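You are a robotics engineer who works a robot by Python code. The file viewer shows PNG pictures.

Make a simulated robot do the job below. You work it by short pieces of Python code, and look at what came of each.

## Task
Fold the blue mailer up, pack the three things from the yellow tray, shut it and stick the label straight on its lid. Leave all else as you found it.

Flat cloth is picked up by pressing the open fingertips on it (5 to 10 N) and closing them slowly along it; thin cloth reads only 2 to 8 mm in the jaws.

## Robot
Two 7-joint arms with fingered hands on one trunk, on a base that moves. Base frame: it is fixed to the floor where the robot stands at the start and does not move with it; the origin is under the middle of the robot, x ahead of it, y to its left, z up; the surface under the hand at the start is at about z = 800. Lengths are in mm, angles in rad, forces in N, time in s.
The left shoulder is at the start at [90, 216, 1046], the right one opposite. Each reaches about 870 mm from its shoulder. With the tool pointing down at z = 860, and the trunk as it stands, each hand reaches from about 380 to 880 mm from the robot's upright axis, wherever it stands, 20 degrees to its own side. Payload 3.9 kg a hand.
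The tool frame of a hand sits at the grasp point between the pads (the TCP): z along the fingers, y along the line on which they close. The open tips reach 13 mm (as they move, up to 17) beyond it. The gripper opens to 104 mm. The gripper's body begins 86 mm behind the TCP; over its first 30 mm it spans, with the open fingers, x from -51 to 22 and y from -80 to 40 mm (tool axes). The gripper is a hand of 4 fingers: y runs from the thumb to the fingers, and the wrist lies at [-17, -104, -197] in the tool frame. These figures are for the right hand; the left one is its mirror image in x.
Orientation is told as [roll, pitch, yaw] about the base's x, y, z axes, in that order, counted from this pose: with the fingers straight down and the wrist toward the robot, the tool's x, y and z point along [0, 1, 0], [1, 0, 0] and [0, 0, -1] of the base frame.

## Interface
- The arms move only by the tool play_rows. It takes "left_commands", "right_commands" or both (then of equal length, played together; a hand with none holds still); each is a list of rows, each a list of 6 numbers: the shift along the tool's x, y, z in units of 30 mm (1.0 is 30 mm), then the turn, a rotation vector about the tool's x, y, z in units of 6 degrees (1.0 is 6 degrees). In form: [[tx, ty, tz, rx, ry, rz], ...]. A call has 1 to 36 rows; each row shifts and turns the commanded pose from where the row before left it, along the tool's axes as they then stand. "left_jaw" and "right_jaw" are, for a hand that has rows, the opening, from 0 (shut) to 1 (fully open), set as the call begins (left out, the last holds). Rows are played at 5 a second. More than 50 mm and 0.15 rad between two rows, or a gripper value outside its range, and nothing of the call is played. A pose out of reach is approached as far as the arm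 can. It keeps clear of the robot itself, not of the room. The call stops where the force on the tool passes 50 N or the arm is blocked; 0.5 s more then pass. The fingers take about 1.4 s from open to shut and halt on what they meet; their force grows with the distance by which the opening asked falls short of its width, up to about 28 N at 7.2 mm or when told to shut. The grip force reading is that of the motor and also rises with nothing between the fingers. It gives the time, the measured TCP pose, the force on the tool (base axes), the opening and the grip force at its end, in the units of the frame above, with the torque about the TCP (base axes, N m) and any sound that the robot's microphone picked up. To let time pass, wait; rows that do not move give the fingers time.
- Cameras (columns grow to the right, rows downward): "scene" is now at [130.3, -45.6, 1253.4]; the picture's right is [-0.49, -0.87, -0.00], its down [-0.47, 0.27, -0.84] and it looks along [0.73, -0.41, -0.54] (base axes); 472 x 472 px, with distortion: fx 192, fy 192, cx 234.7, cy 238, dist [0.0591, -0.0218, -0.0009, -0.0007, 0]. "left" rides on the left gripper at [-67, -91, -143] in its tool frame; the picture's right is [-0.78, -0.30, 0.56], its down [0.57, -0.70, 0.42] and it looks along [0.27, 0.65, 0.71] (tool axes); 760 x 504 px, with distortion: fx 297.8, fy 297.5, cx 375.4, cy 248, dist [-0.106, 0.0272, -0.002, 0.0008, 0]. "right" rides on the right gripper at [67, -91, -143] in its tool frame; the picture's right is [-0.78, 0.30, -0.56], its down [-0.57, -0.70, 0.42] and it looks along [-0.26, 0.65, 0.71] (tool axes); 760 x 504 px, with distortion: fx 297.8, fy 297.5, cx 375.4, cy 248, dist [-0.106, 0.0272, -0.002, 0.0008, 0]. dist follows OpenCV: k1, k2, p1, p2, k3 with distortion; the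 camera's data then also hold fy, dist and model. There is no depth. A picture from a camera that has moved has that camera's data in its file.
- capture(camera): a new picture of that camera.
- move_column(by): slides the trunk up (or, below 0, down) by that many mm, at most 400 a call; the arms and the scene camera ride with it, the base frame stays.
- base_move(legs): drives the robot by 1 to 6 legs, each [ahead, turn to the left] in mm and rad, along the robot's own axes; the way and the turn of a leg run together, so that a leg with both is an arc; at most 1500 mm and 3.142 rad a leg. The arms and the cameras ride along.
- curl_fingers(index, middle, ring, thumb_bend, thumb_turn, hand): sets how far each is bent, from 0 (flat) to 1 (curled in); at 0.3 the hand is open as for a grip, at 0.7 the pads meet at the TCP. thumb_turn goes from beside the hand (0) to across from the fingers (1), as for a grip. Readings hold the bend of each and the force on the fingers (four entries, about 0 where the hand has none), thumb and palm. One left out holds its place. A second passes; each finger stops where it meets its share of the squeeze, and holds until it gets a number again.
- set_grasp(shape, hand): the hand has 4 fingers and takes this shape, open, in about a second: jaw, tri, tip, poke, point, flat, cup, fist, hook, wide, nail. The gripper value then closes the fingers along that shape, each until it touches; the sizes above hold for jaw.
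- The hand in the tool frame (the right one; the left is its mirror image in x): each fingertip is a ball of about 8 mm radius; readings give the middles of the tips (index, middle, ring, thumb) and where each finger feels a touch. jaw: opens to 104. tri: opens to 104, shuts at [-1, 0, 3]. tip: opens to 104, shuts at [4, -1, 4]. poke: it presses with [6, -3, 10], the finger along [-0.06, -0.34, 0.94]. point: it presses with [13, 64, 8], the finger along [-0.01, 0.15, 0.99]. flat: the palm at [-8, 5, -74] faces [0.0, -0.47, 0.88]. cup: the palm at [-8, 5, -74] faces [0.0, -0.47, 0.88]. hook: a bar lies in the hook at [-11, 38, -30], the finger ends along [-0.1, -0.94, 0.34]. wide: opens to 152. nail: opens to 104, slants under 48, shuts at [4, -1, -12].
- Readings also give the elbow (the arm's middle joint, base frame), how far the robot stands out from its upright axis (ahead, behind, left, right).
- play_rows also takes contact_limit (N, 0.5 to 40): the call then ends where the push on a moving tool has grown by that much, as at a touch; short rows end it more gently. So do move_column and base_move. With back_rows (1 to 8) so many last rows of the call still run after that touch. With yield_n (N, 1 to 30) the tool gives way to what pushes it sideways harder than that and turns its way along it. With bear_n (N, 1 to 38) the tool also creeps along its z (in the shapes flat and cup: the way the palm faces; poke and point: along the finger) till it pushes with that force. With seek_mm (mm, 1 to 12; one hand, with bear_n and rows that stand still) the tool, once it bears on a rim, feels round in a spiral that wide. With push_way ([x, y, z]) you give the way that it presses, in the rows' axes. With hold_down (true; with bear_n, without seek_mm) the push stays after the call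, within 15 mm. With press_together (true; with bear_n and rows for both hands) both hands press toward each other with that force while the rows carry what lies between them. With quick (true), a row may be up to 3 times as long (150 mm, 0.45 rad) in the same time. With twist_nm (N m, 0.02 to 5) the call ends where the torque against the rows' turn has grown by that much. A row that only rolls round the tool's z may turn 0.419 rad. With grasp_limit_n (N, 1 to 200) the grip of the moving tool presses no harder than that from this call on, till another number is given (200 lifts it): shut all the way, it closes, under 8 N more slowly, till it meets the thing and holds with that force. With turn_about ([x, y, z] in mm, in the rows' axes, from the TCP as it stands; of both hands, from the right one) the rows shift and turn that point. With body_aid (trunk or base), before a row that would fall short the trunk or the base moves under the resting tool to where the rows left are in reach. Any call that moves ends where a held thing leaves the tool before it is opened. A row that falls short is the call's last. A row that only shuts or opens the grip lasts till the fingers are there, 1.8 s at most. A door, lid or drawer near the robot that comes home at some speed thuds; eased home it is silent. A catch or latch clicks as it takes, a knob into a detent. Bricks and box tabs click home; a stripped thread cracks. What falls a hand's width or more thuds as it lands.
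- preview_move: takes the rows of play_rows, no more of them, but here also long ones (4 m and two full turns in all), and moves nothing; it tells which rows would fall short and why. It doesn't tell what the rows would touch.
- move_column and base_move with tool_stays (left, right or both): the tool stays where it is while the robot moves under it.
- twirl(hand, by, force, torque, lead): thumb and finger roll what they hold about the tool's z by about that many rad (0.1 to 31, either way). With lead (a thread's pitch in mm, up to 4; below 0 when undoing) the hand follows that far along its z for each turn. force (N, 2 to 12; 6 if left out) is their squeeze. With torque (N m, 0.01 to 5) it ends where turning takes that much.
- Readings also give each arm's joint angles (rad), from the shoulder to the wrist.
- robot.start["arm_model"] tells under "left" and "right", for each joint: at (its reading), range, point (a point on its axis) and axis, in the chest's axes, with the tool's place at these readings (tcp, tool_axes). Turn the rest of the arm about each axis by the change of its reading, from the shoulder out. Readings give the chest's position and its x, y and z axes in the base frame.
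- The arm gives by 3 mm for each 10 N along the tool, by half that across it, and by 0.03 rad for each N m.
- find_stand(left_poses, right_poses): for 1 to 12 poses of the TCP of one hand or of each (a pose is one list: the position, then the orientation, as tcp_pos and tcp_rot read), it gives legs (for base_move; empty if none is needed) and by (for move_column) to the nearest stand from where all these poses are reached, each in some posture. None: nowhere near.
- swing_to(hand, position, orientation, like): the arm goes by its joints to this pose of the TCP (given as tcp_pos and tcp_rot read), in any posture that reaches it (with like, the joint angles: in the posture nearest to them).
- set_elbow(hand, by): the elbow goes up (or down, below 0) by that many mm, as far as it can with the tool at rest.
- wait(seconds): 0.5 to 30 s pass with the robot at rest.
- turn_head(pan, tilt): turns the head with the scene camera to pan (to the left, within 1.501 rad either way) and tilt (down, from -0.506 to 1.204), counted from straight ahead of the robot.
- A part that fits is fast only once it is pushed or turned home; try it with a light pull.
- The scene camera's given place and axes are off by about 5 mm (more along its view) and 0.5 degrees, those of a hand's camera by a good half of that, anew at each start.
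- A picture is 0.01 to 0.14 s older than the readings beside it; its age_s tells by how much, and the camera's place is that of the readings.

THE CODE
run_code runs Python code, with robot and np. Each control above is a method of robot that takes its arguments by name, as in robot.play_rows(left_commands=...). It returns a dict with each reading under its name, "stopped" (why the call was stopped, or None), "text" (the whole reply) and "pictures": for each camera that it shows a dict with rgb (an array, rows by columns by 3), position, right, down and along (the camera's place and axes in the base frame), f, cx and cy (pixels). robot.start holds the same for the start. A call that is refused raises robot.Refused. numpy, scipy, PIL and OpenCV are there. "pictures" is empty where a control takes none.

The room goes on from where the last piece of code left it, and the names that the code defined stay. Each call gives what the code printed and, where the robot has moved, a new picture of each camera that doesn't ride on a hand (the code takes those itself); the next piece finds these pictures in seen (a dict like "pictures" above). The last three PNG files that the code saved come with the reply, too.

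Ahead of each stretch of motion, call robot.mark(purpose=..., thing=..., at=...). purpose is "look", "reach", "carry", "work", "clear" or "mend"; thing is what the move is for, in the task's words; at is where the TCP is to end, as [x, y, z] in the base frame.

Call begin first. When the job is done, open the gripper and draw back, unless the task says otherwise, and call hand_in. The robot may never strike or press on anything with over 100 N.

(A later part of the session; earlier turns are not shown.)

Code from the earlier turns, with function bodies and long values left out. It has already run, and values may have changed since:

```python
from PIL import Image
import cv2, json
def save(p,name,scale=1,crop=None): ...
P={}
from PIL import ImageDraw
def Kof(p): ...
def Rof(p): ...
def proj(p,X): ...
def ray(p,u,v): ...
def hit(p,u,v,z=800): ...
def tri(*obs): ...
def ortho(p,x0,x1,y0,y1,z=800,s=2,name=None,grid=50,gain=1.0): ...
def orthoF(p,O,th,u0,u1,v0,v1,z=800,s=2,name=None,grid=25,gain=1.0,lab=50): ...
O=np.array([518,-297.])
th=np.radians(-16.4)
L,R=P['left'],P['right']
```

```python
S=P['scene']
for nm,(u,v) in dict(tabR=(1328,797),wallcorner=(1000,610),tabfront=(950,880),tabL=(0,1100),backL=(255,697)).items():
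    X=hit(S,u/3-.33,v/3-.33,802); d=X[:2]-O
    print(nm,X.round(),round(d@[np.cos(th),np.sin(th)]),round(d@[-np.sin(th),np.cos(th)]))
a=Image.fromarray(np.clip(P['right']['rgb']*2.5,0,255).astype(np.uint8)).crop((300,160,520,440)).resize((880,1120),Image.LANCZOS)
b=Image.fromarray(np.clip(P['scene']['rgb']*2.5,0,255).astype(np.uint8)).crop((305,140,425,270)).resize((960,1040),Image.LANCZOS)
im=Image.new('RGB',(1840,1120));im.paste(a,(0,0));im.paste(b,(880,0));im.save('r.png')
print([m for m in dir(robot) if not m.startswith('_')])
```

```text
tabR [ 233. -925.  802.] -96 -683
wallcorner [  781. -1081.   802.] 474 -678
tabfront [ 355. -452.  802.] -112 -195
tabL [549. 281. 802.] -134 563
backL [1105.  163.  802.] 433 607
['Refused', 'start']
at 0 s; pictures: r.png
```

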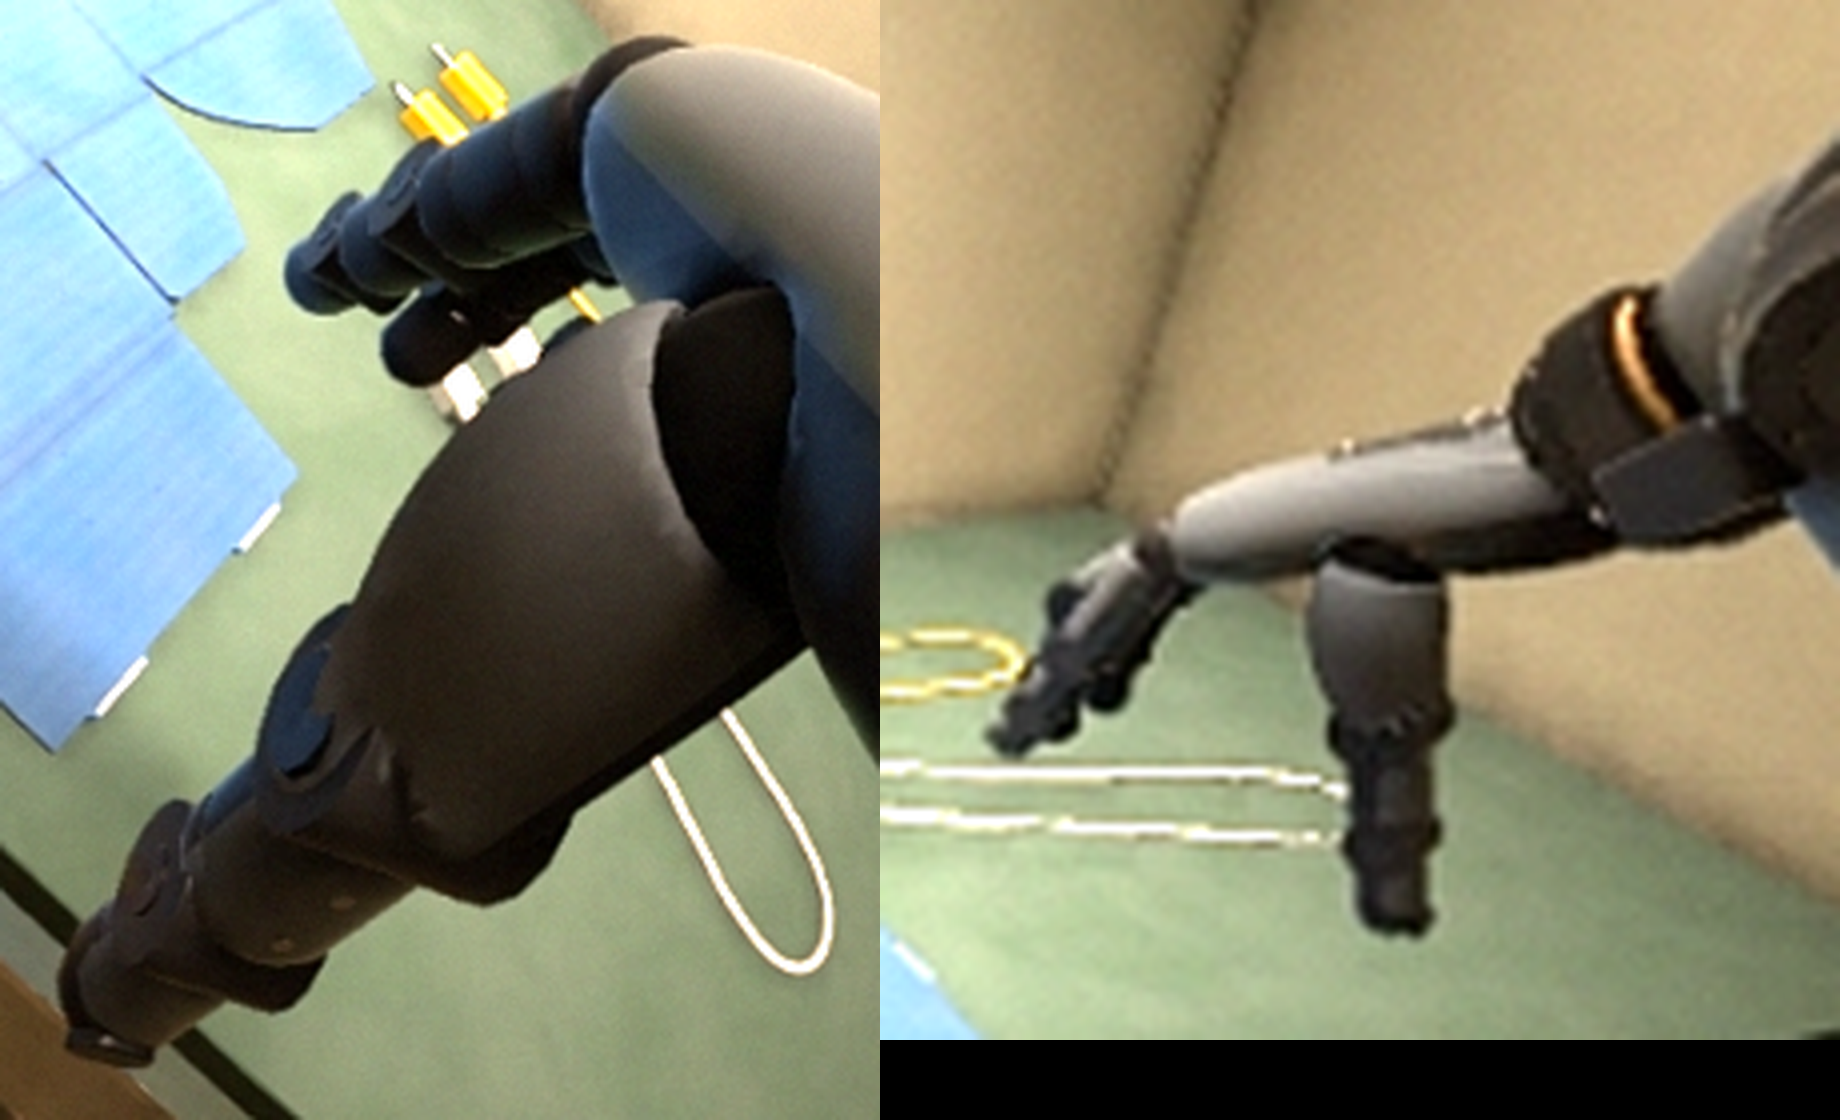

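```python
from scipy.spatial.transform import Rotation as Rot, Slerp
from scipy.optimize import least_squares
np.set_printoptions(precision=1,suppress=True,linewidth=160)
R0=np.array([[0,1,0],[1,0,0],[0,0,-1.]])
def rpy2R(r): return Rot.from_euler('xyz',r).as_matrix()@R0
def R2rpy(R): return Rot.from_matrix(R@R0.T).as_euler('xyz')
def Rz(d): return Rot.from_euler('z',d,degrees=True).as_matrix()
def Ry(d): return Rot.from_euler('y',d,degrees=True).as_matrix()
def Rx(d): return Rot.from_euler('x',d,degrees=True).as_matrix()
BX=dict(O=np.array([517.,-296.,802.]),th=-16.5)
def B(u,v,z): return BX['O']+Rz(BX['th'])@np.array([u,v,z],float)
def toB(X): return (np.asarray(X,float)-BX['O'])@Rz(BX['th'])
def ori(yaw,pitch=0,roll=0):
    # yaw in box frame; pitch>0 lifts the fingers' side (tool z swings forward); roll about the hand's forward line
    return Rz(BX['th']+yaw)@Ry(-pitch)@Rx(roll)@R0
def mir(h,p):
    p=np.array(p,float); 
    if h=='left': p[...,0]*=-1
    return p
AM=robot.start['arm_model']
def fk(h,q,full=False):
    m=AM[h];R=np.eye(3);t=np.zeros(3);pts=[]
    for i in range(7):
        a=np.array(m['axis'][i]);a=a/np.linalg.norm(a);p=np.array(m['point'][i])
        pts.append(R@p+t)
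        Ri=Rot.from_rotvec(a*(q[i]-m['at'][i])).as_matrix()
        t=R@(p-Ri@p)+t;R=R@Ri
    P_=R@np.array(m['tcp'])+t; RR=R@np.array(m['tool_axes']).T
    return (P_,RR,np.array(pts)) if full else (P_,RR)
def ik(h,p,R,chest,q0):
    cp,cR=chest; pl=cR.T@(p-cp);Rl=cR.T@R
    rg=np.array(AM[h]['range']);mid=rg.mean(1);hw=(rg[:,1]-rg[:,0])/2
    def f(q):
        a,b=fk(h,q); return np.r_[a-pl,200*Rot.from_matrix(b@Rl.T).as_rotvec(),1.5*((q-mid)/hw)**3]
    s=least_squares(f,np.clip(q0,rg[:,0]+.03,rg[:,1]-.03),bounds=(rg[:,0]+.02,rg[:,1]-.02),max_nfev=60)
    e=f(s.x); pts=fk(h,s.x,True)[2]@cR.T+cp
    return s.x,np.linalg.norm(e[:6]),pts
tests=[('right',(-130,-40,0),(60,20)),('right',(235,-140,5),(90,0)),('right',(235,-140,5),(60,0)),('right',(0,-235,5),(90,0)),('right',(0,-105,50),(90,0)),('right',(0,-60,140),(90,0)),('right',(70,-140,230),(70,30)),('right',(0,0,70),(0,0)),('right',(-74,0,70),(0,0)),
('left',(0,235,5),(-90,0)),('left',(0,105,50),(-90,0)),('left',(0,-60,30),(-90,0)),('left',(235,140,5),(-60,0)),('left',(0,611,20),(0,0)),('left',(0,800,20),(0,0)),('left',(-100,370,90),(0,60))]
for (ax,ay,hd,dz) in [(85,-30,-24,100),(85,-30,-24,200)]:
    chest=(np.array([ax,ay,1022.3+dz]),Rz(hd)); print('stand',toB(chest[0]))
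    for h,p,o in tests:
        q,e,pts=ik(h,B(*p),ori(*o),chest,np.array(AM[h]['at']))
        print(h,p,o,'err %.1f'%e,np.array2string(q,precision=2),'elbow',toB(pts[3]).round())
```

```text
stand [-489.8  132.4  320.3]
right (-130, -40, 0) (60, 20) err 0.0 [-0.33  0.78 -0.17  2.46  1.26 -1.   -0.67] elbow [-536. -286.  116.]
right (235, -140, 5) (90, 0) err 44.2 [ 1.29  0.39 -0.69  0.36  1.59 -1.37 -1.62] elbow [-150. -156.  280.]
right (235, -140, 5) (60, 0) err 8.7 [ 1.27  0.39 -0.72  0.36  1.59 -1.18 -1.18] elbow [-152. -159.  275.]
right (0, -235, 5) (90, 0) err 0.0 [ 0.67  1.2  -0.7   1.57  1.97 -1.37 -1.36] elbow [-331. -360.  257.]
right (0, -105, 50) (90, 0) err 0.0 [ 0.79  1.16 -0.77  1.86  1.89 -1.25 -0.99] elbow [-306. -351.  263.]
right (0, -60, 140) (90, 0) err 0.0 [ 0.98  1.17 -0.77  1.93  1.98 -1.3  -0.8 ] elbow [-284. -346.  301.]
right (70, -140, 230) (70, 30) err 0.0 [ 0.64  0.94 -0.08  1.66  1.99 -1.37 -0.8 ] elbow [-304. -331.  212.]
right (0, 0, 70) (0, 0) err 35.3 [-1.13  2.55  0.9   2.31  0.71 -0.7   1.83] elbow [-305. -297.  459.]
right (-74, 0, 70) (0, 0) err 9.1 [-1.13  2.55  0.89  2.49  0.65 -0.89  1.94] elbow [-305. -297.  459.]
left (0, 235, 5) (-90, 0) err 10.1 [ 2.07  0.98 -2.55  1.84 -2.84 -0.48 -1.91] elbow [-140.  437.  487.]
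left (0, 105, 50) (-90, 0) err 0.0 [ 2.28  0.59 -2.52  1.77 -2.53 -0.48 -1.8 ] elbow [-147.  318.  530.]
left (0, -60, 30) (-90, 0) err 53.1 [ 1.79  0.57 -1.92  1.6  -1.57  0.29 -2.98] elbow [-89. 331. 410.]
left (235, 140, 5) (-60, 0) err 73.9 [ 1.57  0.82 -1.93  1.24 -1.57  0.3  -2.98] elbow [-94. 418. 366.]
left (0, 611, 20) (0, 0) err 20.3 [ 1.47  2.13 -2.11  1.82 -1.55  0.31 -2.98] elbow [-385.  617.  413.]
left (0, 800, 20) (0, 0) err 82.5 [ 1.22  2.03 -2.03  1.48 -1.54  0.14 -2.98] elbow [-360.  617.  414.]
left (-100, 370, 90) (0, 60) err 62.4 [ 2.14 -0.38 -2.55  2.49 -1.91  1.85  0.63] elbow [-211.   95.  383.]
stand [-489.8  132.4  420.3]
right (-130, -40, 0) (60, 20) err 0.0 [-0.26  0.9  -0.42  2.23  1.33 -0.7  -0.85] elbow [-520. -308.  233.]
right (235, -140, 5) (90, 0) err 62.1 [ 1.16  0.34 -0.74  0.36  1.59 -1.19 -1.7 ] elbow [-161. -153.  338.]
right (235, -140, 5) (60, 0) err 28.1 [ 1.13  0.34 -0.74  0.36  1.59 -0.98 -1.26] elbow [-164. -155.  331.]
right (0, -235, 5) (90, 0) err 0.0 [ 0.59  1.02 -0.72  1.39  1.83 -1.31 -1.5 ] elbow [-320. -336.  305.]
right (0, -105, 50) (90, 0) err 0.0 [ 0.67  1.02 -0.83  1.73  1.74 -1.17 -1.11] elbow [-307. -333.  313.]
right (0, -60, 140) (90, 0) err 0.0 [ 0.83  1.08 -0.84  1.9   1.81 -1.19 -0.9 ] elbow [-289. -339.  354.]
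right (70, -140, 230) (70, 30) err 0.0 [ 0.5   0.85 -0.11  1.63  1.92 -1.32 -0.97] elbow [-323. -318.  272.]
right (0, 0, 70) (0, 0) err 0.0 [ 0.51  0.79 -1.04  2.12  0.23 -1.33  1.18] elbow [-319. -290.  241.]
right (-74, 0, 70) (0, 0) err 0.0 [ 0.28  0.81 -1.01  2.32  0.06 -1.42  1.16] elbow [-381. -296.  217.]
left (0, 235, 5) (-90, 0) err 0.0 [ 1.82  0.8  -2.54  1.63 -2.62 -0.46 -2.18] elbow [-101.  405.  519.]
left (0, 105, 50) (-90, 0) err 0.0 [ 1.99  0.53 -2.47  1.62 -2.48 -0.38 -1.98] elbow [-103.  315.  552.]
left (0, -60, 30) (-90, 0) err 47.5 [ 1.71  0.38 -2.11  1.42 -1.57  0.09 -2.98] elbow [-86. 288. 466.]
left (235, 140, 5) (-60, 0) err 73.6 [ 1.45  0.65 -2.04  1.05 -1.57  0.13 -2.98] elbow [-86. 386. 413.]
left (0, 611, 20) (0, 0) err 12.9 [-0.39  1.73 -0.38  1.6  -1.56  0.17 -2.98] elbow [-355.  631.  451.]
left (0, 800, 20) (0, 0) err 0.0 [ 1.13  1.53 -2.3   0.87 -2.69 -0.6  -1.48] elbow [-242.  597.  445.]
left (-100, 370, 90) (0, 60) err 97.8 [ 1.71  0.56 -2.55  2.4  -2.84  1.99 -0.21] elbow [-83. 348. 475.]
at 0 s; pictures: none, as the robot has not moved
```

```python
q=np.array([0.79,1.16,-0.77,1.86,1.89,-1.25,-0.99])
print(fk('right',q)[0])
for s in [1,-1]:
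    q2=q.copy();q2[5]*=s
    print(s,fk('left',q2)[0])
seeds=[q,np.array([0.51,0.79,-1.04,2.12,0.23,-1.33,1.18]),np.array([1.2,0.8,-1.,1.2,1.2,-1.,0])]
def bestik(h,p,R,chest,sd=None):
    out=[ik(h,p,R,chest,s) for s in (sd or seeds)]
    return min(out,key=lambda o:round(o[1]))
for (ax,ay,hd,dz) in [(100,-40,-24,100),(130,-50,-24,100)]:
    chest=(np.array([ax,ay,1022.3+dz]),Rz(hd)); print('stand',toB(chest[0]))
    for h,p,o in tests:
        q,e,pts=bestik(h,B(*p),ori(*o),chest)
        print(h,p,o,'err %.1f'%e,np.array2string(q,precision=2),'elbow',toB(pts[3]).round())
```

```text
[ 516.6 -172.8 -269.6]
1 [ 516.6  173.1 -269.5]
-1 [693.3 293.8  94.1]
stand [-472.5  127.   320.3]
right (-130, -40, 0) (60, 20) err 0.1 [ 1.38  1.66 -1.94  2.49  2.51 -0.02 -1.31] elbow [-364. -382.  392.]
right (235, -140, 5) (90, 0) err 32.4 [ 1.28  0.38 -0.69  0.36  1.59 -1.41 -1.61] elbow [-133. -161.  279.]
right (235, -140, 5) (60, 0) err 0.0 [ 1.16  0.47 -0.68  0.6   1.52 -1.21 -1.06] elbow [-149. -193.  252.]
right (0, -235, 5) (90, 0) err 0.0 [ 0.61  1.24 -0.65  1.66  1.96 -1.35 -1.33] elbow [-330. -372.  257.]
right (0, -105, 50) (90, 0) err 0.0 [ 0.74  1.19 -0.74  1.94  1.88 -1.23 -0.96] elbow [-301. -362.  263.]
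right (0, -60, 140) (90, 0) err 0.0 [ 0.95  1.2  -0.74  2.01  1.97 -1.28 -0.77] elbow [-277. -357.  300.]
right (70, -140, 230) (70, 30) err 0.0 [ 0.58  1.   -0.07  1.74  2.04 -1.32 -0.78] elbow [-304. -347.  215.]
right (0, 0, 70) (0, 0) err 0.0 [ 0.84  1.01 -1.12  2.36  0.54 -1.45  1.37] elbow [-259. -329.  235.]
right (-74, 0, 70) (0, 0) err 0.0 [-0.05 -0.01 -0.68  2.41 -0.35 -1.78  0.35] elbow [-422.  -84.   31.]
left (0, 235, 5) (-90, 0) err 0.0 [ 0.38  1.21 -0.58  2.17  1.58 -1.06 -0.67] elbow [-239.  581.  226.]
left (0, 105, 50) (-90, 0) err 0.0 [ 0.8   1.02 -0.91  2.15  1.43 -1.04 -0.29] elbow [-153.  518.  235.]
left (0, -60, 30) (-90, 0) err 0.0 [ 1.1   0.56 -1.19  1.8   1.25 -0.95 -0.06] elbow [-88. 381. 230.]
left (235, 140, 5) (-60, 0) err 0.0 [ 0.98  0.67 -0.89  1.28  1.33 -0.96 -0.3 ] elbow [-103.  423.  221.]
left (0, 611, 20) (0, 0) err 0.0 [-0.34  2.38 -0.56  2.08  2.28  0.14 -0.01] elbow [-287.  544.  505.]
left (0, 800, 20) (0, 0) err 0.1 [-0.37  1.92 -0.39  1.24  2.84 -0.55 -0.95] elbow [-318.  612.  402.]
left (-100, 370, 90) (0, 60) err 0.0 [-0.52  1.69 -0.84  2.4  -1.45 -1.54  2.45] elbow [-366.  630.  335.]
stand [-440.9  126.   320.3]
right (-130, -40, 0) (60, 20) err 0.0 [-0.24  1.49 -0.56  2.28 -0.92  0.31  1.67] elbow [-447. -388.  281.]
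right (235, -140, 5) (90, 0) err 12.0 [ 1.27  0.39 -0.67  0.36  1.59 -1.49 -1.61] elbow [-103. -165.  277.]
right (235, -140, 5) (60, 0) err 0.0 [ 1.03  0.68 -0.8   1.02  1.61 -1.14 -0.87] elbow [-154. -255.  236.]
right (0, -235, 5) (90, 0) err 0.0 [ 0.47  1.3  -0.55  1.79  1.97 -1.33 -1.31] elbow [-328. -381.  260.]
right (0, -105, 50) (90, 0) err 0.0 [ 0.64  1.25 -0.67  2.06  1.87 -1.21 -0.93] elbow [-295. -373.  264.]
right (0, -60, 140) (90, 0) err 0.0 [ 0.85  1.26 -0.66  2.14  1.97 -1.26 -0.73] elbow [-268. -369.  298.]
right (70, -140, 230) (70, 30) err 0.0 [ 0.46  0.98  0.04  1.87  2.02 -1.34 -0.73] elbow [-297. -350.  198.]
right (0, 0, 70) (0, 0) err 0.0 [ 0.71  0.98 -1.06  2.45  0.46 -1.53  1.34] elbow [-247. -331.  208.]
right (-74, 0, 70) (0, 0) err 0.0 [-0.2  -0.06 -0.76  2.48 -0.47 -1.75  0.27] elbow [-430.  -61.   34.]
left (0, 235, 5) (-90, 0) err 0.0 [ 0.28  1.25 -0.53  2.28  1.55 -1.03 -0.63] elbow [-229.  591.  230.]
left (0, 105, 50) (-90, 0) err 0.0 [ 0.69  1.   -0.83  2.26  1.34 -1.09 -0.23] elbow [-139.  524.  214.]
left (0, -60, 30) (-90, 0) err 0.0 [ 1.08  0.59 -1.23  1.91  1.18 -0.94  0.05] elbow [-59. 389. 229.]
left (235, 140, 5) (-60, 0) err 0.0 [ 0.93  0.77 -0.94  1.47  1.29 -0.93 -0.18] elbow [-83. 451. 221.]
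left (0, 611, 20) (0, 0) err 0.0 [-0.16  2.38 -0.76  2.17  2.27  0.16 -0.07] elbow [-277.  546.  512.]
left (0, 800, 20) (0, 0) err 0.0 [ 1.23  2.02 -1.99  1.35  2.8  -0.54 -1.02] elbow [-306.  611.  413.]
left (-100, 370, 90) (0, 60) err 0.0 [-0.68  1.68 -0.79  2.41 -1.54 -1.58  2.45] elbow [-348.  629.  339.]
at 0 s; pictures: none, as the robot has not moved
```

```python
ST={'last':robot.start}; CMD={}
def upd(r):
    l=dict(ST['last']); l.update({k:v for k,v in r.items()}); ST['last']=l; return r
def meas(h):
    l=ST['last']; return np.array(l[h+'_tcp_pos'],float),rpy2R(l[h+'_tcp_rot'])
def sync(*hs):
    for h in hs or ('left','right'): CMD[h]=meas(h)
def tips(h):
    p,R=meas(h); return np.array([toB(p+R@np.array(t)) for t in ST['last'][h+'_fingertips']])
def chest():
    l=ST['last']; return np.array(l['chest position'],float),np.array(l['chest axes'],float).T
def show(r=None,hs=('left','right'),extra=False):
    l=ST['last']
    if r is not None:
        print('t',r.get('time_s'),'stopped:',r['stopped'])
        known=set(robot.start.keys())
        for k in r:
            if k not in known: print('  ',k,':',r[k])
        for ln in r['text'].split('\n'):
            if ln.split(':')[0] not in r: print('  |',ln)
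    for h in hs:
        p,R=meas(h); e=p-CMD[h][0] if h in CMD else 0
        ea=np.degrees(Rot.from_matrix(R@CMD[h][1].T).magnitude()) if h in CMD else 0
        F=np.array(l[h+'_wrist_force'])@Rz(BX['th'])
        print(h,'tcpB',toB(p),'err',e@Rz(BX['th']),'%.1fdeg'%ea,'F',F,'w',l[h+'_grip_width'],'ff',l[h+'_finger forces'],'q',np.array2string(np.array(l[h+'_joint angles']),precision=2))
        print('   tips',tips(h).round(1).tolist(), 'elbow',toB(l[h+'_elbow']).round())
        if extra: print('   ',l[h+'_shape'],l[h+'_bend'],l[h+'_fingertips'])
def cap(*cs):
    for c in cs or ('scene','left','right'):
        r=robot.capture(camera=c); P[c]=r['pictures'][c]
    return P
P0=dict(P)
robot.mark(purpose='reach',thing='blue mailer',at=B(15,110,70).tolist())
r=upd(robot.move_column(by=90))
r=upd(robot.base_move(legs=[[15,-0.62],[95,0.22]]))
r=upd(robot.turn_head(pan=-0.05,tilt=0.8))
sync(); show(r); print(r['text'])
```

```text
t 6.5 stopped: None
left tcpB [114.3 -41.5 265.7] err [0. 0. 0.] 0.0deg F [-0.8 -0.2  0.3] w 103.9 ff [0.0, 0.0, 0.0, 0.0, 0.0, 0.1] q [ 1.78  0.59 -1.19  1.29 -1.91  1.48 -2.07]
   tips [[171.1, -60.9, 262.5], [175.0, -38.3, 262.0], [178.5, -14.3, 265.8], [55.0, -34.3, 265.1]] elbow [-79. 312. 419.]
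right tcpB [-179.6 -416.1  271.7] err [0. 0. 0.] 0.0deg F [-0.7 -0.7 -0.1] w 103.5 ff [0.0, 0.0, 0.0, 0.1, 0.0, 0.0] q [-0.43  1.13  1.13  2.27  1.52 -1.71  0.22]
   tips [[-120.0, -411.0, 268.4], [-122.2, -434.3, 267.9], [-124.2, -458.5, 272.1], [-238.8, -408.2, 270.8]] elbow [-534. -375.  222.]
time_s: 6.5
left_tcp_pos: [614.8, -368.3, 1067.7]
left_tcp_rot: [0.001, -0.001, -0.414]
left_wrist_force: [-0.8, 0.0, 0.3]
left_moment: [0.01, 0.01, 0.01]
left_grip_width: 103.9
left_finger_force: 0.0
left_shape: jaw
left_bend: [0.3, 0.3, 0.3, 0.3, 0.98]
left_finger forces: [0.0, 0.0, 0.0, 0.0, 0.0, 0.1]
left_fingertips: [[-12.1, 58.8, 3.2], [10.8, 59.8, 3.8], [35.1, 60.3, 0.0], [-0.3, -59.7, 0.5]]
left_joint angles: [1.777, 0.593, -1.185, 1.293, -1.913, 1.478, -2.068]
left_elbow: [530.2, 25.7, 1220.8]
right_tcp_pos: [226.6, -644.0, 1073.7]
right_tcp_rot: [0.001, 0.0, -0.415]
right_wrist_force: [-0.9, -0.5, -0.1]
right_moment: [-0.02, 0.0, -0.03]
right_grip_width: 103.5
right_finger_force: 0.1
right_shape: jaw
right_bend: [0.3, 0.3, 0.3, 0.3, 0.98]
right_finger forces: [0.0, 0.0, 0.0, 0.1, 0.0, 0.0]
right_fingertips: [[12.7, 58.5, 3.3], [-10.7, 59.2, 3.8], [-35.0, 60.3, -0.4], [0.4, -59.7, 0.9]]
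right_joint angles: [-0.429, 1.131, 1.131, 2.267, 1.522, -1.707, 0.223]
right_elbow: [-101.3, -503.6, 1023.6]
trunk travel left (down, up): [-564.0, 376.0]
robot x, y, heading: [97.3, -53.1, -0.413]
stands out: [679.0, 242.0, 318.0, 553.0]
chest position: [98.5, -53.7, 1110.2]
chest axes: [[0.9154, -0.4026, -0.0002], [0.4026, 0.9154, 0.0001], [0.0001, -0.0002, 1.0]]
head pan, tilt: [-0.049, 0.799]
at 6 s; pictures: scene
```

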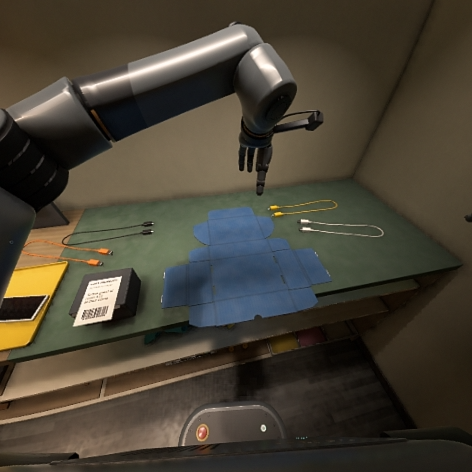

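```python
cap()
def ob(c,u0=-160,u1=370,v0=-280,v1=280,z=0,s=2,name=None,gain=1.3,grid=25):
    p=P[c] if isinstance(c,str) else c
    return orthoF(p,BX['O'],np.radians(BX['th']),u0,u1,v0,v1,z=BX['O'][2]+z,s=s,name=name,gain=gain,grid=grid)
def hcat(ims,name):
    W=sum(i.width for i in ims);H=max(i.height for i in ims);im=Image.new('RGB',(W,H));x=0
    for i in ims: im.paste(i,(x,0));x+=i.width
    im.save(name)
def vcat(ims,name):
    W=max(i.width for i in ims);H=sum(i.height for i in ims);im=Image.new('RGB',(W,H));x=0
    for i in ims: im.paste(i,(0,x));x+=i.height
    im.save(name)
def pic(c,scale=1,crop=None,gain=1.3):
    p=P[c] if isinstance(c,str) else c
    im=Image.fromarray(np.clip(np.asarray(p['rgb'])*gain,0,255).astype(np.uint8))
    if crop: im=im.crop(crop)
    return im.resize((int(im.width*scale),int(im.height*scale)),Image.LANCZOS) if scale!=1 else im
ob('scene',-160,380,-300,620,z=2,s=1.6,name='s.png',grid=50)
hcat([pic('left'),pic('right')],'l.png')
ob('right',z=2,name='r.png')
```

```text
at 6 s; pictures: s.png, l.png, r.png
```

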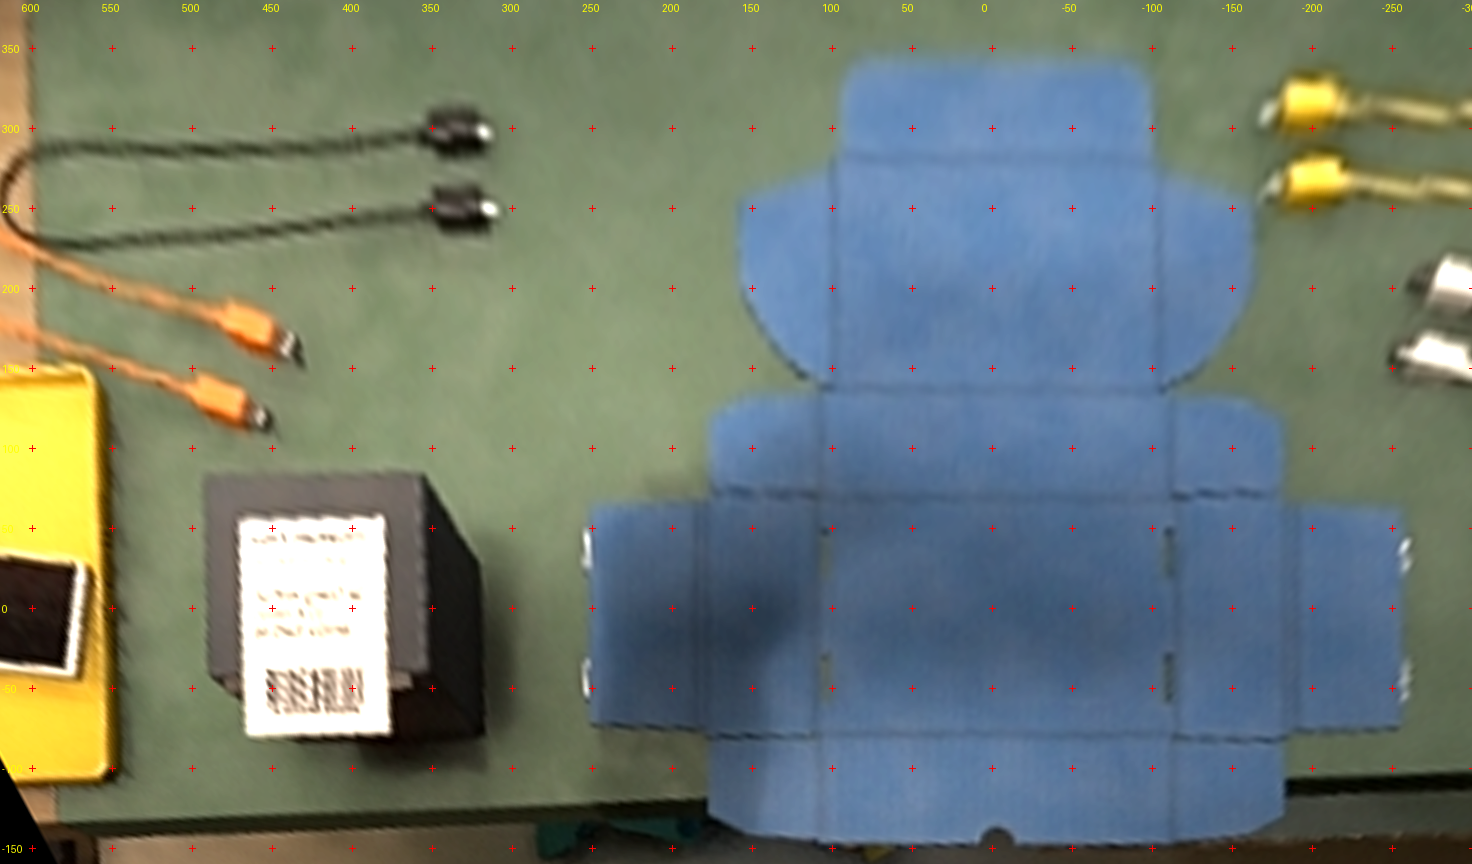

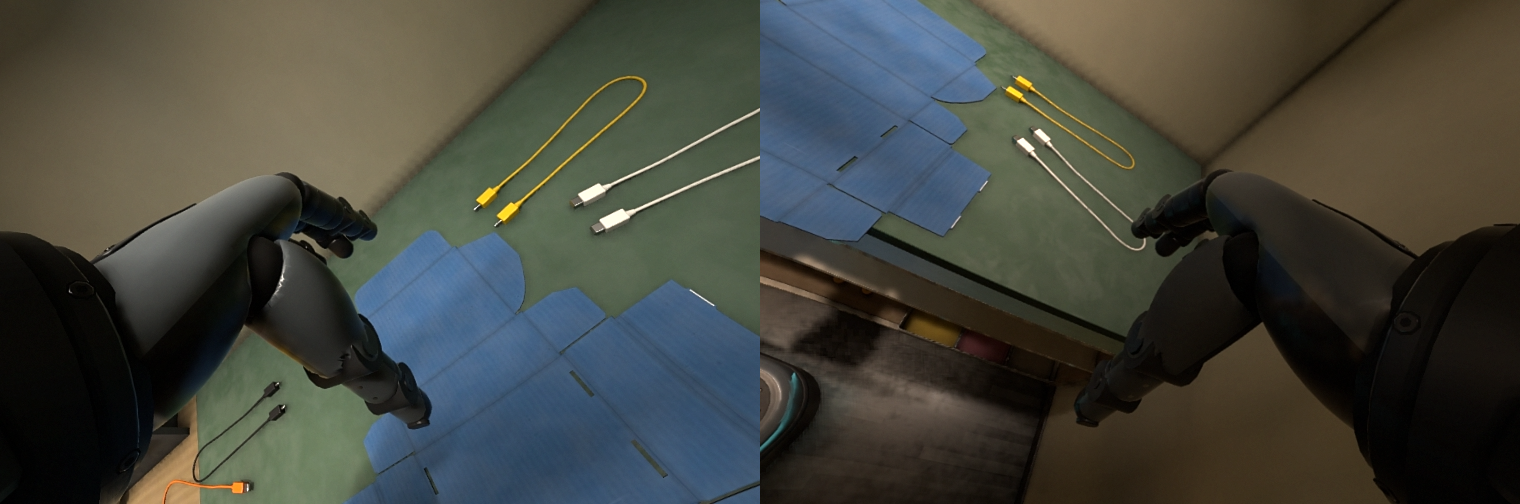

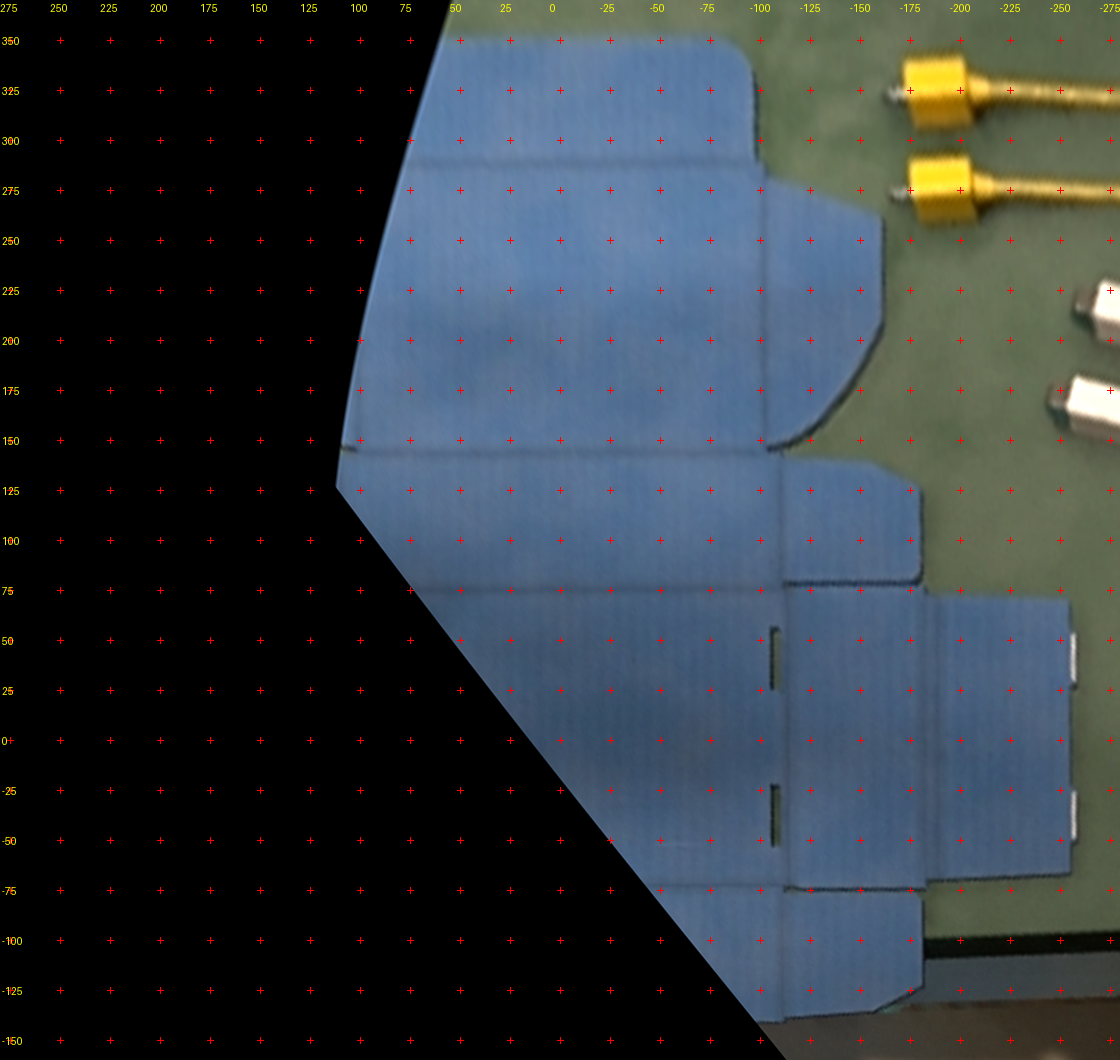

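```python
from scipy.interpolate import PchipInterpolator
def pose(pt,R,off=(0,0,0)):
    # tool point 'off' at box-frame point pt
    return (B(*pt)-R@np.array(off,float),R)
def densify(start,wps,n=400,smooth=True):
    ps=[start]+list(wps)
    d=[0]
    for a,b in zip(ps[:-1],ps[1:]):
        d.append(d[-1]+max(np.linalg.norm(a[0]-b[0]),Rot.from_matrix(a[1].T@b[1]).magnitude()*250,1e-3))
    d=np.array(d);X=np.array([p[0] for p in ps]);s=np.linspace(0,d[-1],n)
    XX=PchipInterpolator(d,X)(s) if smooth and len(ps)>2 else np.stack([np.interp(s,d,X[:,i]) for i in range(3)],1)
    RR=Slerp(d,Rot.from_matrix([p[1] for p in ps]))(np.clip(s,0,d[-1]))
    return XX,RR
def plan(h,wps,step=30,deg=7,n=None,ease=True,smooth=True,start=None):
    start=start or CMD[h]
    XX,RR=densify(start,wps,smooth=smooth)
    c=np.r_[0,np.cumsum(np.maximum(np.linalg.norm(np.diff(XX,axis=0),axis=1)/step,np.degrees((RR[:-1].inv()*RR[1:]).magnitude())/deg)+1e-9)]
    N=max(1,int(np.ceil(c[-1]-1e-4)))
    if ease and N>=3: N+=2
    if n: N=max(N,n)
    w=np.ones(N)
    if ease and N>=5: w[0]=w[-1]=.35; w[1]=w[-2]=.75
    t=np.cumsum(w)/w.sum()*c[-1]
    idx=np.interp(t,c,np.arange(len(c)))
    Xs=np.stack([np.interp(idx,np.arange(len(c)),XX[:,i]) for i in range(3)],1)
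    Rs=Slerp(np.arange(len(c)),RR)(np.clip(idx,0,len(c)-1)).as_matrix()
    return list(zip(Xs,Rs))
def torows(start,ps):
    rows=[];p,R=start
    for q,Q in ps:
        rows.append((np.r_[R.T@(q-p)/30,np.degrees(Rot.from_matrix(R.T@Q).as_rotvec())/6]).tolist());p,R=q,Q
    return rows
def go(left=None,right=None,step=30,deg=7,n=None,ease=True,smooth=True,hold=0,preview=False,raw=False,quiet=False,**kw):
    W={h:w for h,w in (('left',left),('right',right)) if w is not None}
    if raw: PL=W
    else:
        N=max([len(plan(h,w,step,deg,n,ease,smooth)) for h,w in W.items()])
        PL={h:plan(h,w,step,deg,N,ease,smooth) for h,w in W.items()}
    PL={h:list(p)+[p[-1]]*hold for h,p in PL.items()}
    N=len(next(iter(PL.values())))
    if preview:
        r=robot.preview_move(**{h+'_commands':torows(CMD[h],p[:36]) for h,p in PL.items()});print(N,'rows:',r['text']);return r
    for i in range(0,N,36):
        a={h+'_commands':torows(CMD[h],p[i:i+36]) for h,p in PL.items()}
        r=upd(robot.play_rows(**a,**kw))
        for h,p in PL.items(): CMD[h]=p[i:i+36][-1]
        if r['stopped'] or 'bear_n' in kw or 'yield_n' in kw:
            sync(*PL.keys())
            if r['stopped']: break
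    if not quiet: show(r,tuple(PL.keys()))
    return r
def swing(h,ps,like=None):
    a=dict(hand=h,position=ps[0].tolist(),orientation=R2rpy(ps[1]).tolist())
    if like is not None: a['like']=[float(x) for x in like]
    r=upd(robot.swing_to(**a)); sync(h); show(r,(h,)); return r
def mark(purpose,thing,ps): robot.mark(purpose=purpose,thing=thing,at=[float(x) for x in (ps[0] if isinstance(ps,tuple) else ps)])
def chk(h,ps,q0=None):
    q0=np.array(ST['last'][h+'_joint angles']) if q0 is None else q0
    for p,R in ps:
        q0,e,pts=ik(h,p,R,chest(),q0); print(h,toB(p),'err %.1f'%e,np.array2string(q0,precision=2),'elbow',toB(pts[3]).round(),'wrist',toB(pts[5]).round())
    return q0
THUMB=np.array([0.3,-59.7,0.7])
Lpre=pose((25,125,75),ori(-80))
ql=chk('left',[Lpre],np.array([.8,1.,-.9,2.1,1.4,-1.,-.3]))
Rf=ori(62,35,10)
print('thumb dir',Rz(-BX['th'])@Rf[:,2]*10)
Rpre=pose((-175,-85,10),Rf,THUMB)
qr=chk('right',[Rpre,pose((-125,-70,-14),Rf,THUMB),pose((-60,-70,50),Rf,THUMB)],np.array([0.3,1.1,-.7,2.2,1.5,-1.,-.7]))
go(right=[Rpre],preview=True);
```

```text
left [ 25. 125.  75.] err 0.0 [ 0.78  1.11 -0.79  2.19  1.44 -1.06 -0.15] elbow [-166.  527.  240.] wrist [ 23. 231. 272.]
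thumb dir [ 1.1  5.8 -8.1]
right [-151.8  -42.3   44.8] err 0.0 [-0.44  0.98  0.04  2.48  1.95 -0.89 -0.94] elbow [-535. -342.  158.] wrist [-199. -238.  141.]
right [-101.8  -27.3   20.8] err 0.0 [-0.23  0.78 -0.12  2.33  1.75 -0.99 -0.87] elbow [-490. -311.  101.] wrist [-149. -223.  117.]
right [-36.8 -27.3  84.8] err 0.0 [ 0.04  0.77 -0.11  2.24  1.74 -1.04 -0.67] elbow [-413. -319.  100.] wrist [ -84. -223.  181.]
17 rows: right hand would fall short: row 7, 8, 9 (row 7: joint 1, 4 at its end (1 is at the shoulder); short by 18.0 mm and 0.052 rad; another posture of the arm reaches the last pose; with body_aid the robot looks for a place from which the rows are in reach)
right fingertips at the last pose, as now bent (base frame): [[384.0, -251.0, 879.0], [403.0, -264.0, 876.0], [420.0, -281.0, 876.0], [325.0, -329.0, 811.0]]
at 6 s; pictures: scene
```

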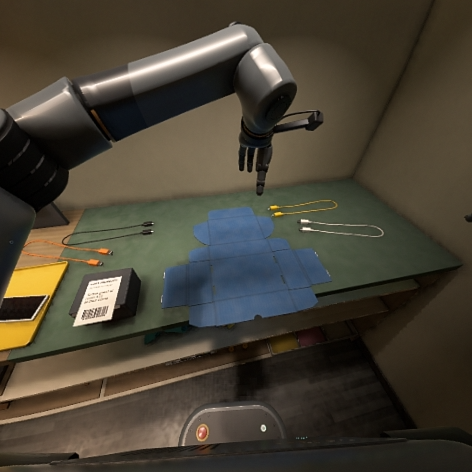

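```python
for o in [(62,35,-10),(75,35,-20),(75,30,-15),(65,25,-15)]:
    Rf=ori(*o); print(o,'thumb dir',Rz(-BX['th'])@Rf[:,2]*10,'fingers rel',[(Rz(-BX['th'])@Rf@(np.array(t)-THUMB)).round() for t in ([12,59,3],[-35,60,0])])
    qr=chk('right',[pose((-160,-55,5),Rf,THUMB),pose((-125,-50,-14),Rf,THUMB),pose((-60,-50,50),Rf,THUMB)],np.array([0.3,1.1,-.7,2.2,1.5,-1.,-.7]))
```

```text
(62, 35, -10) thumb dir [ 4.2  4.2 -8.1] fingers rel [array([37., 93., 65.]), array([75., 67., 74.])]
right [-137.1  -12.3   39.8] err 18.3 [-0.15  1.54 -0.36  2.49  2.84 -0.17 -1.87] elbow [-457. -405.  288.] wrist [-232. -194.  123.]
right [-102.1   -7.3   20.8] err 0.1 [ 0.3   1.56 -0.81  2.49  2.74  0.02 -1.74] elbow [-407. -407.  294.] wrist [-211. -174.  122.]
right [-37.1  -7.3  84.8] err 0.0 [ 1.09  1.62 -1.4   2.49  2.4   0.1  -1.14] elbow [-354. -398.  359.] wrist [-146. -174.  186.]
(75, 35, -20) thumb dir [ 4.7  4.3 -7.7] fingers rel [array([ 16., 100.,  63.]), array([55., 79., 79.])]
right [-147.4   -8.2   39.9] err 15.4 [-0.2   1.53 -0.33  2.49  2.84 -0.26 -2.06] elbow [-463. -404.  284.] wrist [-236. -195.  121.]
right [-112.4   -3.2   20.9] err 0.1 [ 0.14  1.52 -0.66  2.49  2.63 -0.1  -1.84] elbow [-423. -406.  280.] wrist [-213. -178.  117.]
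right [-47.4  -3.2  84.9] err 0.0 [ 0.6   1.58 -0.9   2.49  2.28 -0.05 -1.25] elbow [-379. -405.  318.] wrist [-148. -178.  181.]
(75, 30, -15) thumb dir [ 3.8  4.  -8.4] fingers rel [array([ 17., 105.,  55.]), array([58., 87., 68.])]
right [-146.6   -5.5   35.5] err 18.4 [ 0.24  1.64 -0.71  2.49  2.84 -0.23 -1.92] elbow [-419. -407.  317.] wrist [-213. -192.  134.]
right [-111.6   -0.5   16.5] err 0.1 [ 0.71  1.59 -1.18  2.49  2.67 -0.06 -1.74] elbow [-374. -404.  323.] wrist [-194. -173.  132.]
right [-46.6  -0.5  80.5] err 0.1 [ 0.92  1.59 -1.23  2.49  1.98 -0.08 -0.89] elbow [-356. -400.  341.] wrist [-129. -173.  196.]
(65, 25, -15) thumb dir [ 4.1  2.6 -8.8] fingers rel [array([ 37., 104.,  45.]), array([75., 80., 59.])]
right [-137.2   -6.3   30.9] err 42.0 [-0.42 -0.38 -0.11  2.49  0.75 -1.75 -1.29] elbow [-487.    5.   50.] wrist [-195. -170.  137.]
right [-102.2   -1.3   11.9] err 9.3 [-0.48 -0.38 -0.22  2.49  0.62 -1.62 -1.31] elbow [-498.   11.   55.] wrist [-198. -150.  139.]
right [-37.2  -1.3  75.9] err 0.0 [-0.09  0.38 -0.27  2.49  0.87 -1.21 -0.64] elbow [-442. -215.   35.] wrist [-143. -147.  208.]
at 6 s; pictures: none, as the robot has not moved
```

```python
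Rf=ori(66,42,-10); print('thumb dir',Rz(-BX['th'])@Rf[:,2]*10)
Rpre=pose((-160,-95,10),Rf,THUMB)
qr=chk('right',[pose((-60,-90,50),Rf,THUMB),pose((-125,-90,-14),Rf,THUMB),Rpre],np.array([0.3,1.1,-.7,2.2,1.5,-1.,-.7]))
mark('reach','blue mailer',Lpre)
r=swing('left',Lpre,ql)
mid=pose((-140,-260,130),ori(45,20,-5),THUMB)
go(right=[mid,Rpre],preview=True);
```

```text
thumb dir [ 4.3  5.3 -7.3]
right [-42.  -50.   90.5] err 0.0 [-0.19  0.92 -0.05  2.39  1.8  -0.69 -0.96] elbow [-477. -342.  131.] wrist [-143. -234.  167.]
right [-107.   -50.    26.5] err 0.0 [-0.48  0.65  0.01  2.43  1.74 -0.88 -1.21] elbow [-559. -272.   98.] wrist [-208. -234.  103.]
right [-142.   -55.    50.5] err 0.1 [-0.62  1.29  0.12  2.49  2.5  -0.46 -1.64] elbow [-542. -378.  246.] wrist [-243. -239.  127.]
t 11.0 stopped: None
left tcpB [ 24.5 125.3  75. ] err [0. 0. 0.] 0.0deg F [-0.3 -0.5 -0.2] w 104.0 ff [0.0, 0.1, 0.0, 0.0, 0.0, 0.0] q [ 0.77  1.1  -0.78  2.19  1.43 -1.07 -0.15]
   tips [[23.0, 65.3, 71.8], [45.7, 68.4, 71.3], [69.7, 72.2, 75.1], [13.7, 184.0, 74.4]] elbow [-168.  528.  234.]
17 rows: every row is in reach
right fingertips at the last pose, as now bent (base frame): [[387.0, -266.0, 888.0], [403.0, -282.0, 891.0], [417.0, -301.0, 897.0], [336.0, -343.0, 811.0]]
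at 11 s; pictures: scene
```

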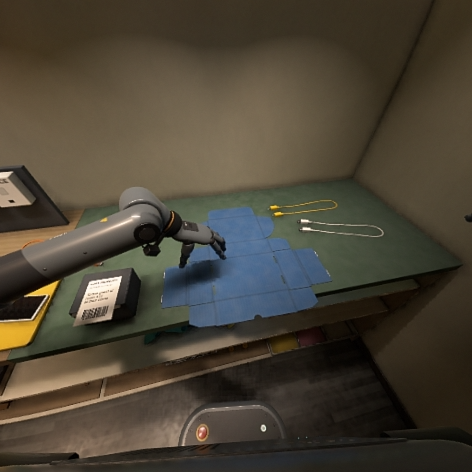

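```python
mark('reach','blue mailer front wall',Rpre)
r=go(left=[pose((3,90,26),ori(-90))],right=[mid,Rpre])
cap()
mark('work','blue mailer (hold its floor down)',B(3,90,13))
r=go(left=[pose((3,90,6),ori(-90))],step=4,ease=False,contact_limit=7)
print(r['text'])
cap()
hcat([pic('left'),pic('right')],'l.png')
```

```text
t 14.9 stopped: None
   left joints allow a turn about the tool's z of : [2.967, -1.92]
   right joints allow a turn about the tool's z of : [0.349, -1.745]
left tcpB [ 3.3 88.9 27.3] err [ 0.3 -1.1  1.3] 0.3deg F [ 0.7 -0.5 -0.1] w 104.0 ff [0.0, 0.0, 0.0, 0.0, 0.0, 0.1] q [ 0.77  0.97 -0.9   2.13  1.39 -1.05 -0.3 ]
   tips [[-8.6, 30.1, 24.0], [14.3, 29.1, 23.4], [38.6, 28.7, 27.2], [2.8, 148.6, 26.9]] elbow [-155.  499.  206.]
right tcpB [-142.9  -54.8   49. ] err [-0.9  0.1 -1.5] 0.3deg F [-0.7 -0.1  0.2] w 103.6 ff [0.1, 0.1, 0.1, 0.0, 0.0, 0.0] q [-0.62  1.25  0.12  2.5   2.43 -0.48 -1.58]
   tips [[-134.6, -6.8, 83.9], [-114.2, -17.9, 87.0], [-95.0, -31.7, 94.1], [-161.0, -94.8, 8.5]] elbow [-549. -374.  241.]
t 16.6 stopped: stopped in row 5 (left hand): the force on the tool changed by as much as was asked; the commanded pose now lies on the row's line, as far along as the tool got
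   left_touch : [None, [10.2, 62.4, 12.0], None, None]
   left joints allow a turn about the tool's z of : [2.967, -1.92]
   stopped in row 5 (left hand) : the force on the tool changed by as much as was asked; the commanded pose now lies on the row's line, as far along as the tool got
left tcpB [ 4.  90.4 12.6] err [0. 0. 0.] 0.0deg F [-0.  -0.3  1.3] w 103.4 ff [0.0, 1.6, 0.0, 0.1, 0.0, 0.0] q [ 0.75  0.96 -0.91  2.11  1.37 -1.03 -0.32]
   tips [[-7.8, 31.5, 9.8], [15.1, 30.6, 9.3], [39.4, 30.2, 13.1], [3.4, 150.1, 11.7]] elbow [-157.  499.  202.]
time_s: 16.6
left_tcp_pos: [546.5, -210.5, 814.6]
left_tcp_rot: [0.003, -0.007, -1.854]
left_wrist_force: [-0.1, -0.3, 1.3]
left_moment: [-0.11, 0.01, 0.02]
left_grip_width: 103.4
left_finger_force: 0.1
left_shape: jaw
left_bend: [0.3, 0.3, 0.3, 0.3, 0.98]
left_finger forces: [0.0, 1.6, 0.0, 0.1, 0.0, 0.0]
left_fingertips: [[-12.1, 58.8, 3.2], [10.8, 59.8, 3.8], [35.1, 60.3, 0.0], [-0.3, -59.7, 0.5]]
left_touch: [-, [10.2, 62.4, 12.0], -, -]
left_joint angles: [0.747, 0.962, -0.911, 2.112, 1.367, -1.026, -0.319]
left_elbow: [508.4, 226.9, 1004.2]
right_tcp_pos: [364.2, -308.1, 851.0]
right_tcp_rot: [-0.178, -0.73, 0.864]
right_wrist_force: [0.4, 0.5, 0.2]
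right_moment: [0.0, 0.03, -0.04]
right_grip_width: 103.6
right_finger_force: 0.1
right_shape: jaw
right_bend: [0.3, 0.3, 0.3, 0.3, 0.98]
right_finger forces: [0.0, 0.0, 0.0, 0.0, 0.0, 0.0]
right_fingertips: [[12.7, 58.5, 3.3], [-10.7, 59.2, 3.8], [-35.0, 60.3, -0.4], [0.4, -59.7, 0.9]]
right_joint angles: [-0.625, 1.253, 0.117, 2.501, 2.426, -0.476, -1.58]
right_elbow: [-115.5, -498.6, 1043.4]
left joints allow a turn about the tool's z of: [2.967, -1.92]
trunk travel left (down, up): [-564.0, 376.0]
robot x, y, heading: [97.3, -53.1, -0.413]
stands out: [529.0, 242.0, 494.0, 572.0]
chest position: [98.3, -53.4, 1110.1]
chest axes: [[0.9153, -0.4027, 0.0002], [0.4027, 0.9153, 0.0], [-0.0002, 0.0001, 1.0]]
head pan, tilt: [-0.049, 0.799]
stopped in row 5 (left hand): the force on the tool changed by as much as was asked; the commanded pose now lies on the row's line, as far along as the tool got
at 17 s; pictures: scene, l.png
```

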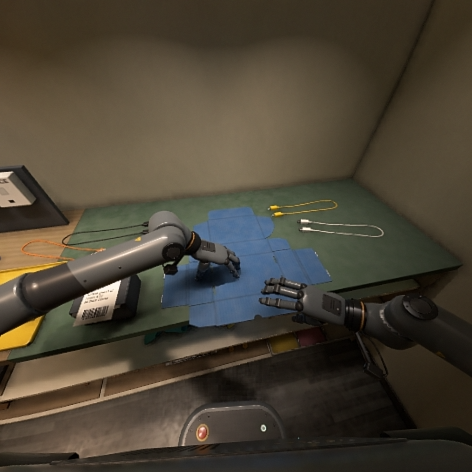

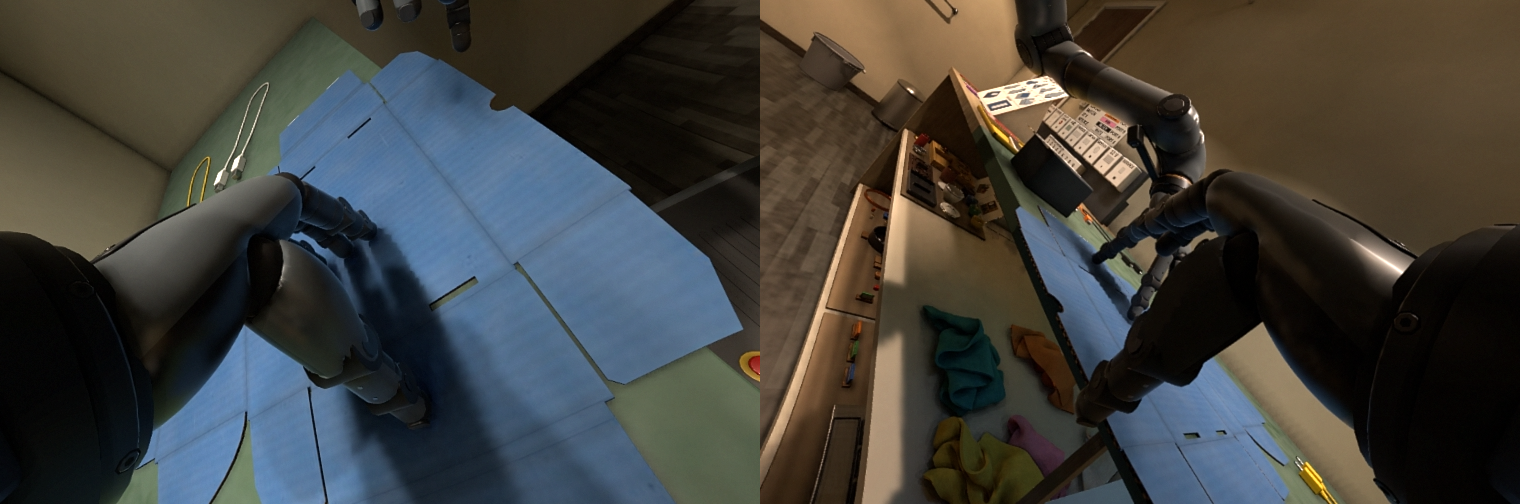

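```python
BX['O'][2]=803.   # z=0 is now the blank's top face
p=P['right']
im=np.asarray(p['rgb']).astype(np.uint8)
pic('right',8,(205,62,320,125),gain=1.0).save('r.png')
ob('left',-160,100,-200,260,z=0,s=2.5,name='l.png')
```

```text
at 17 s; pictures: r.png, l.png
```

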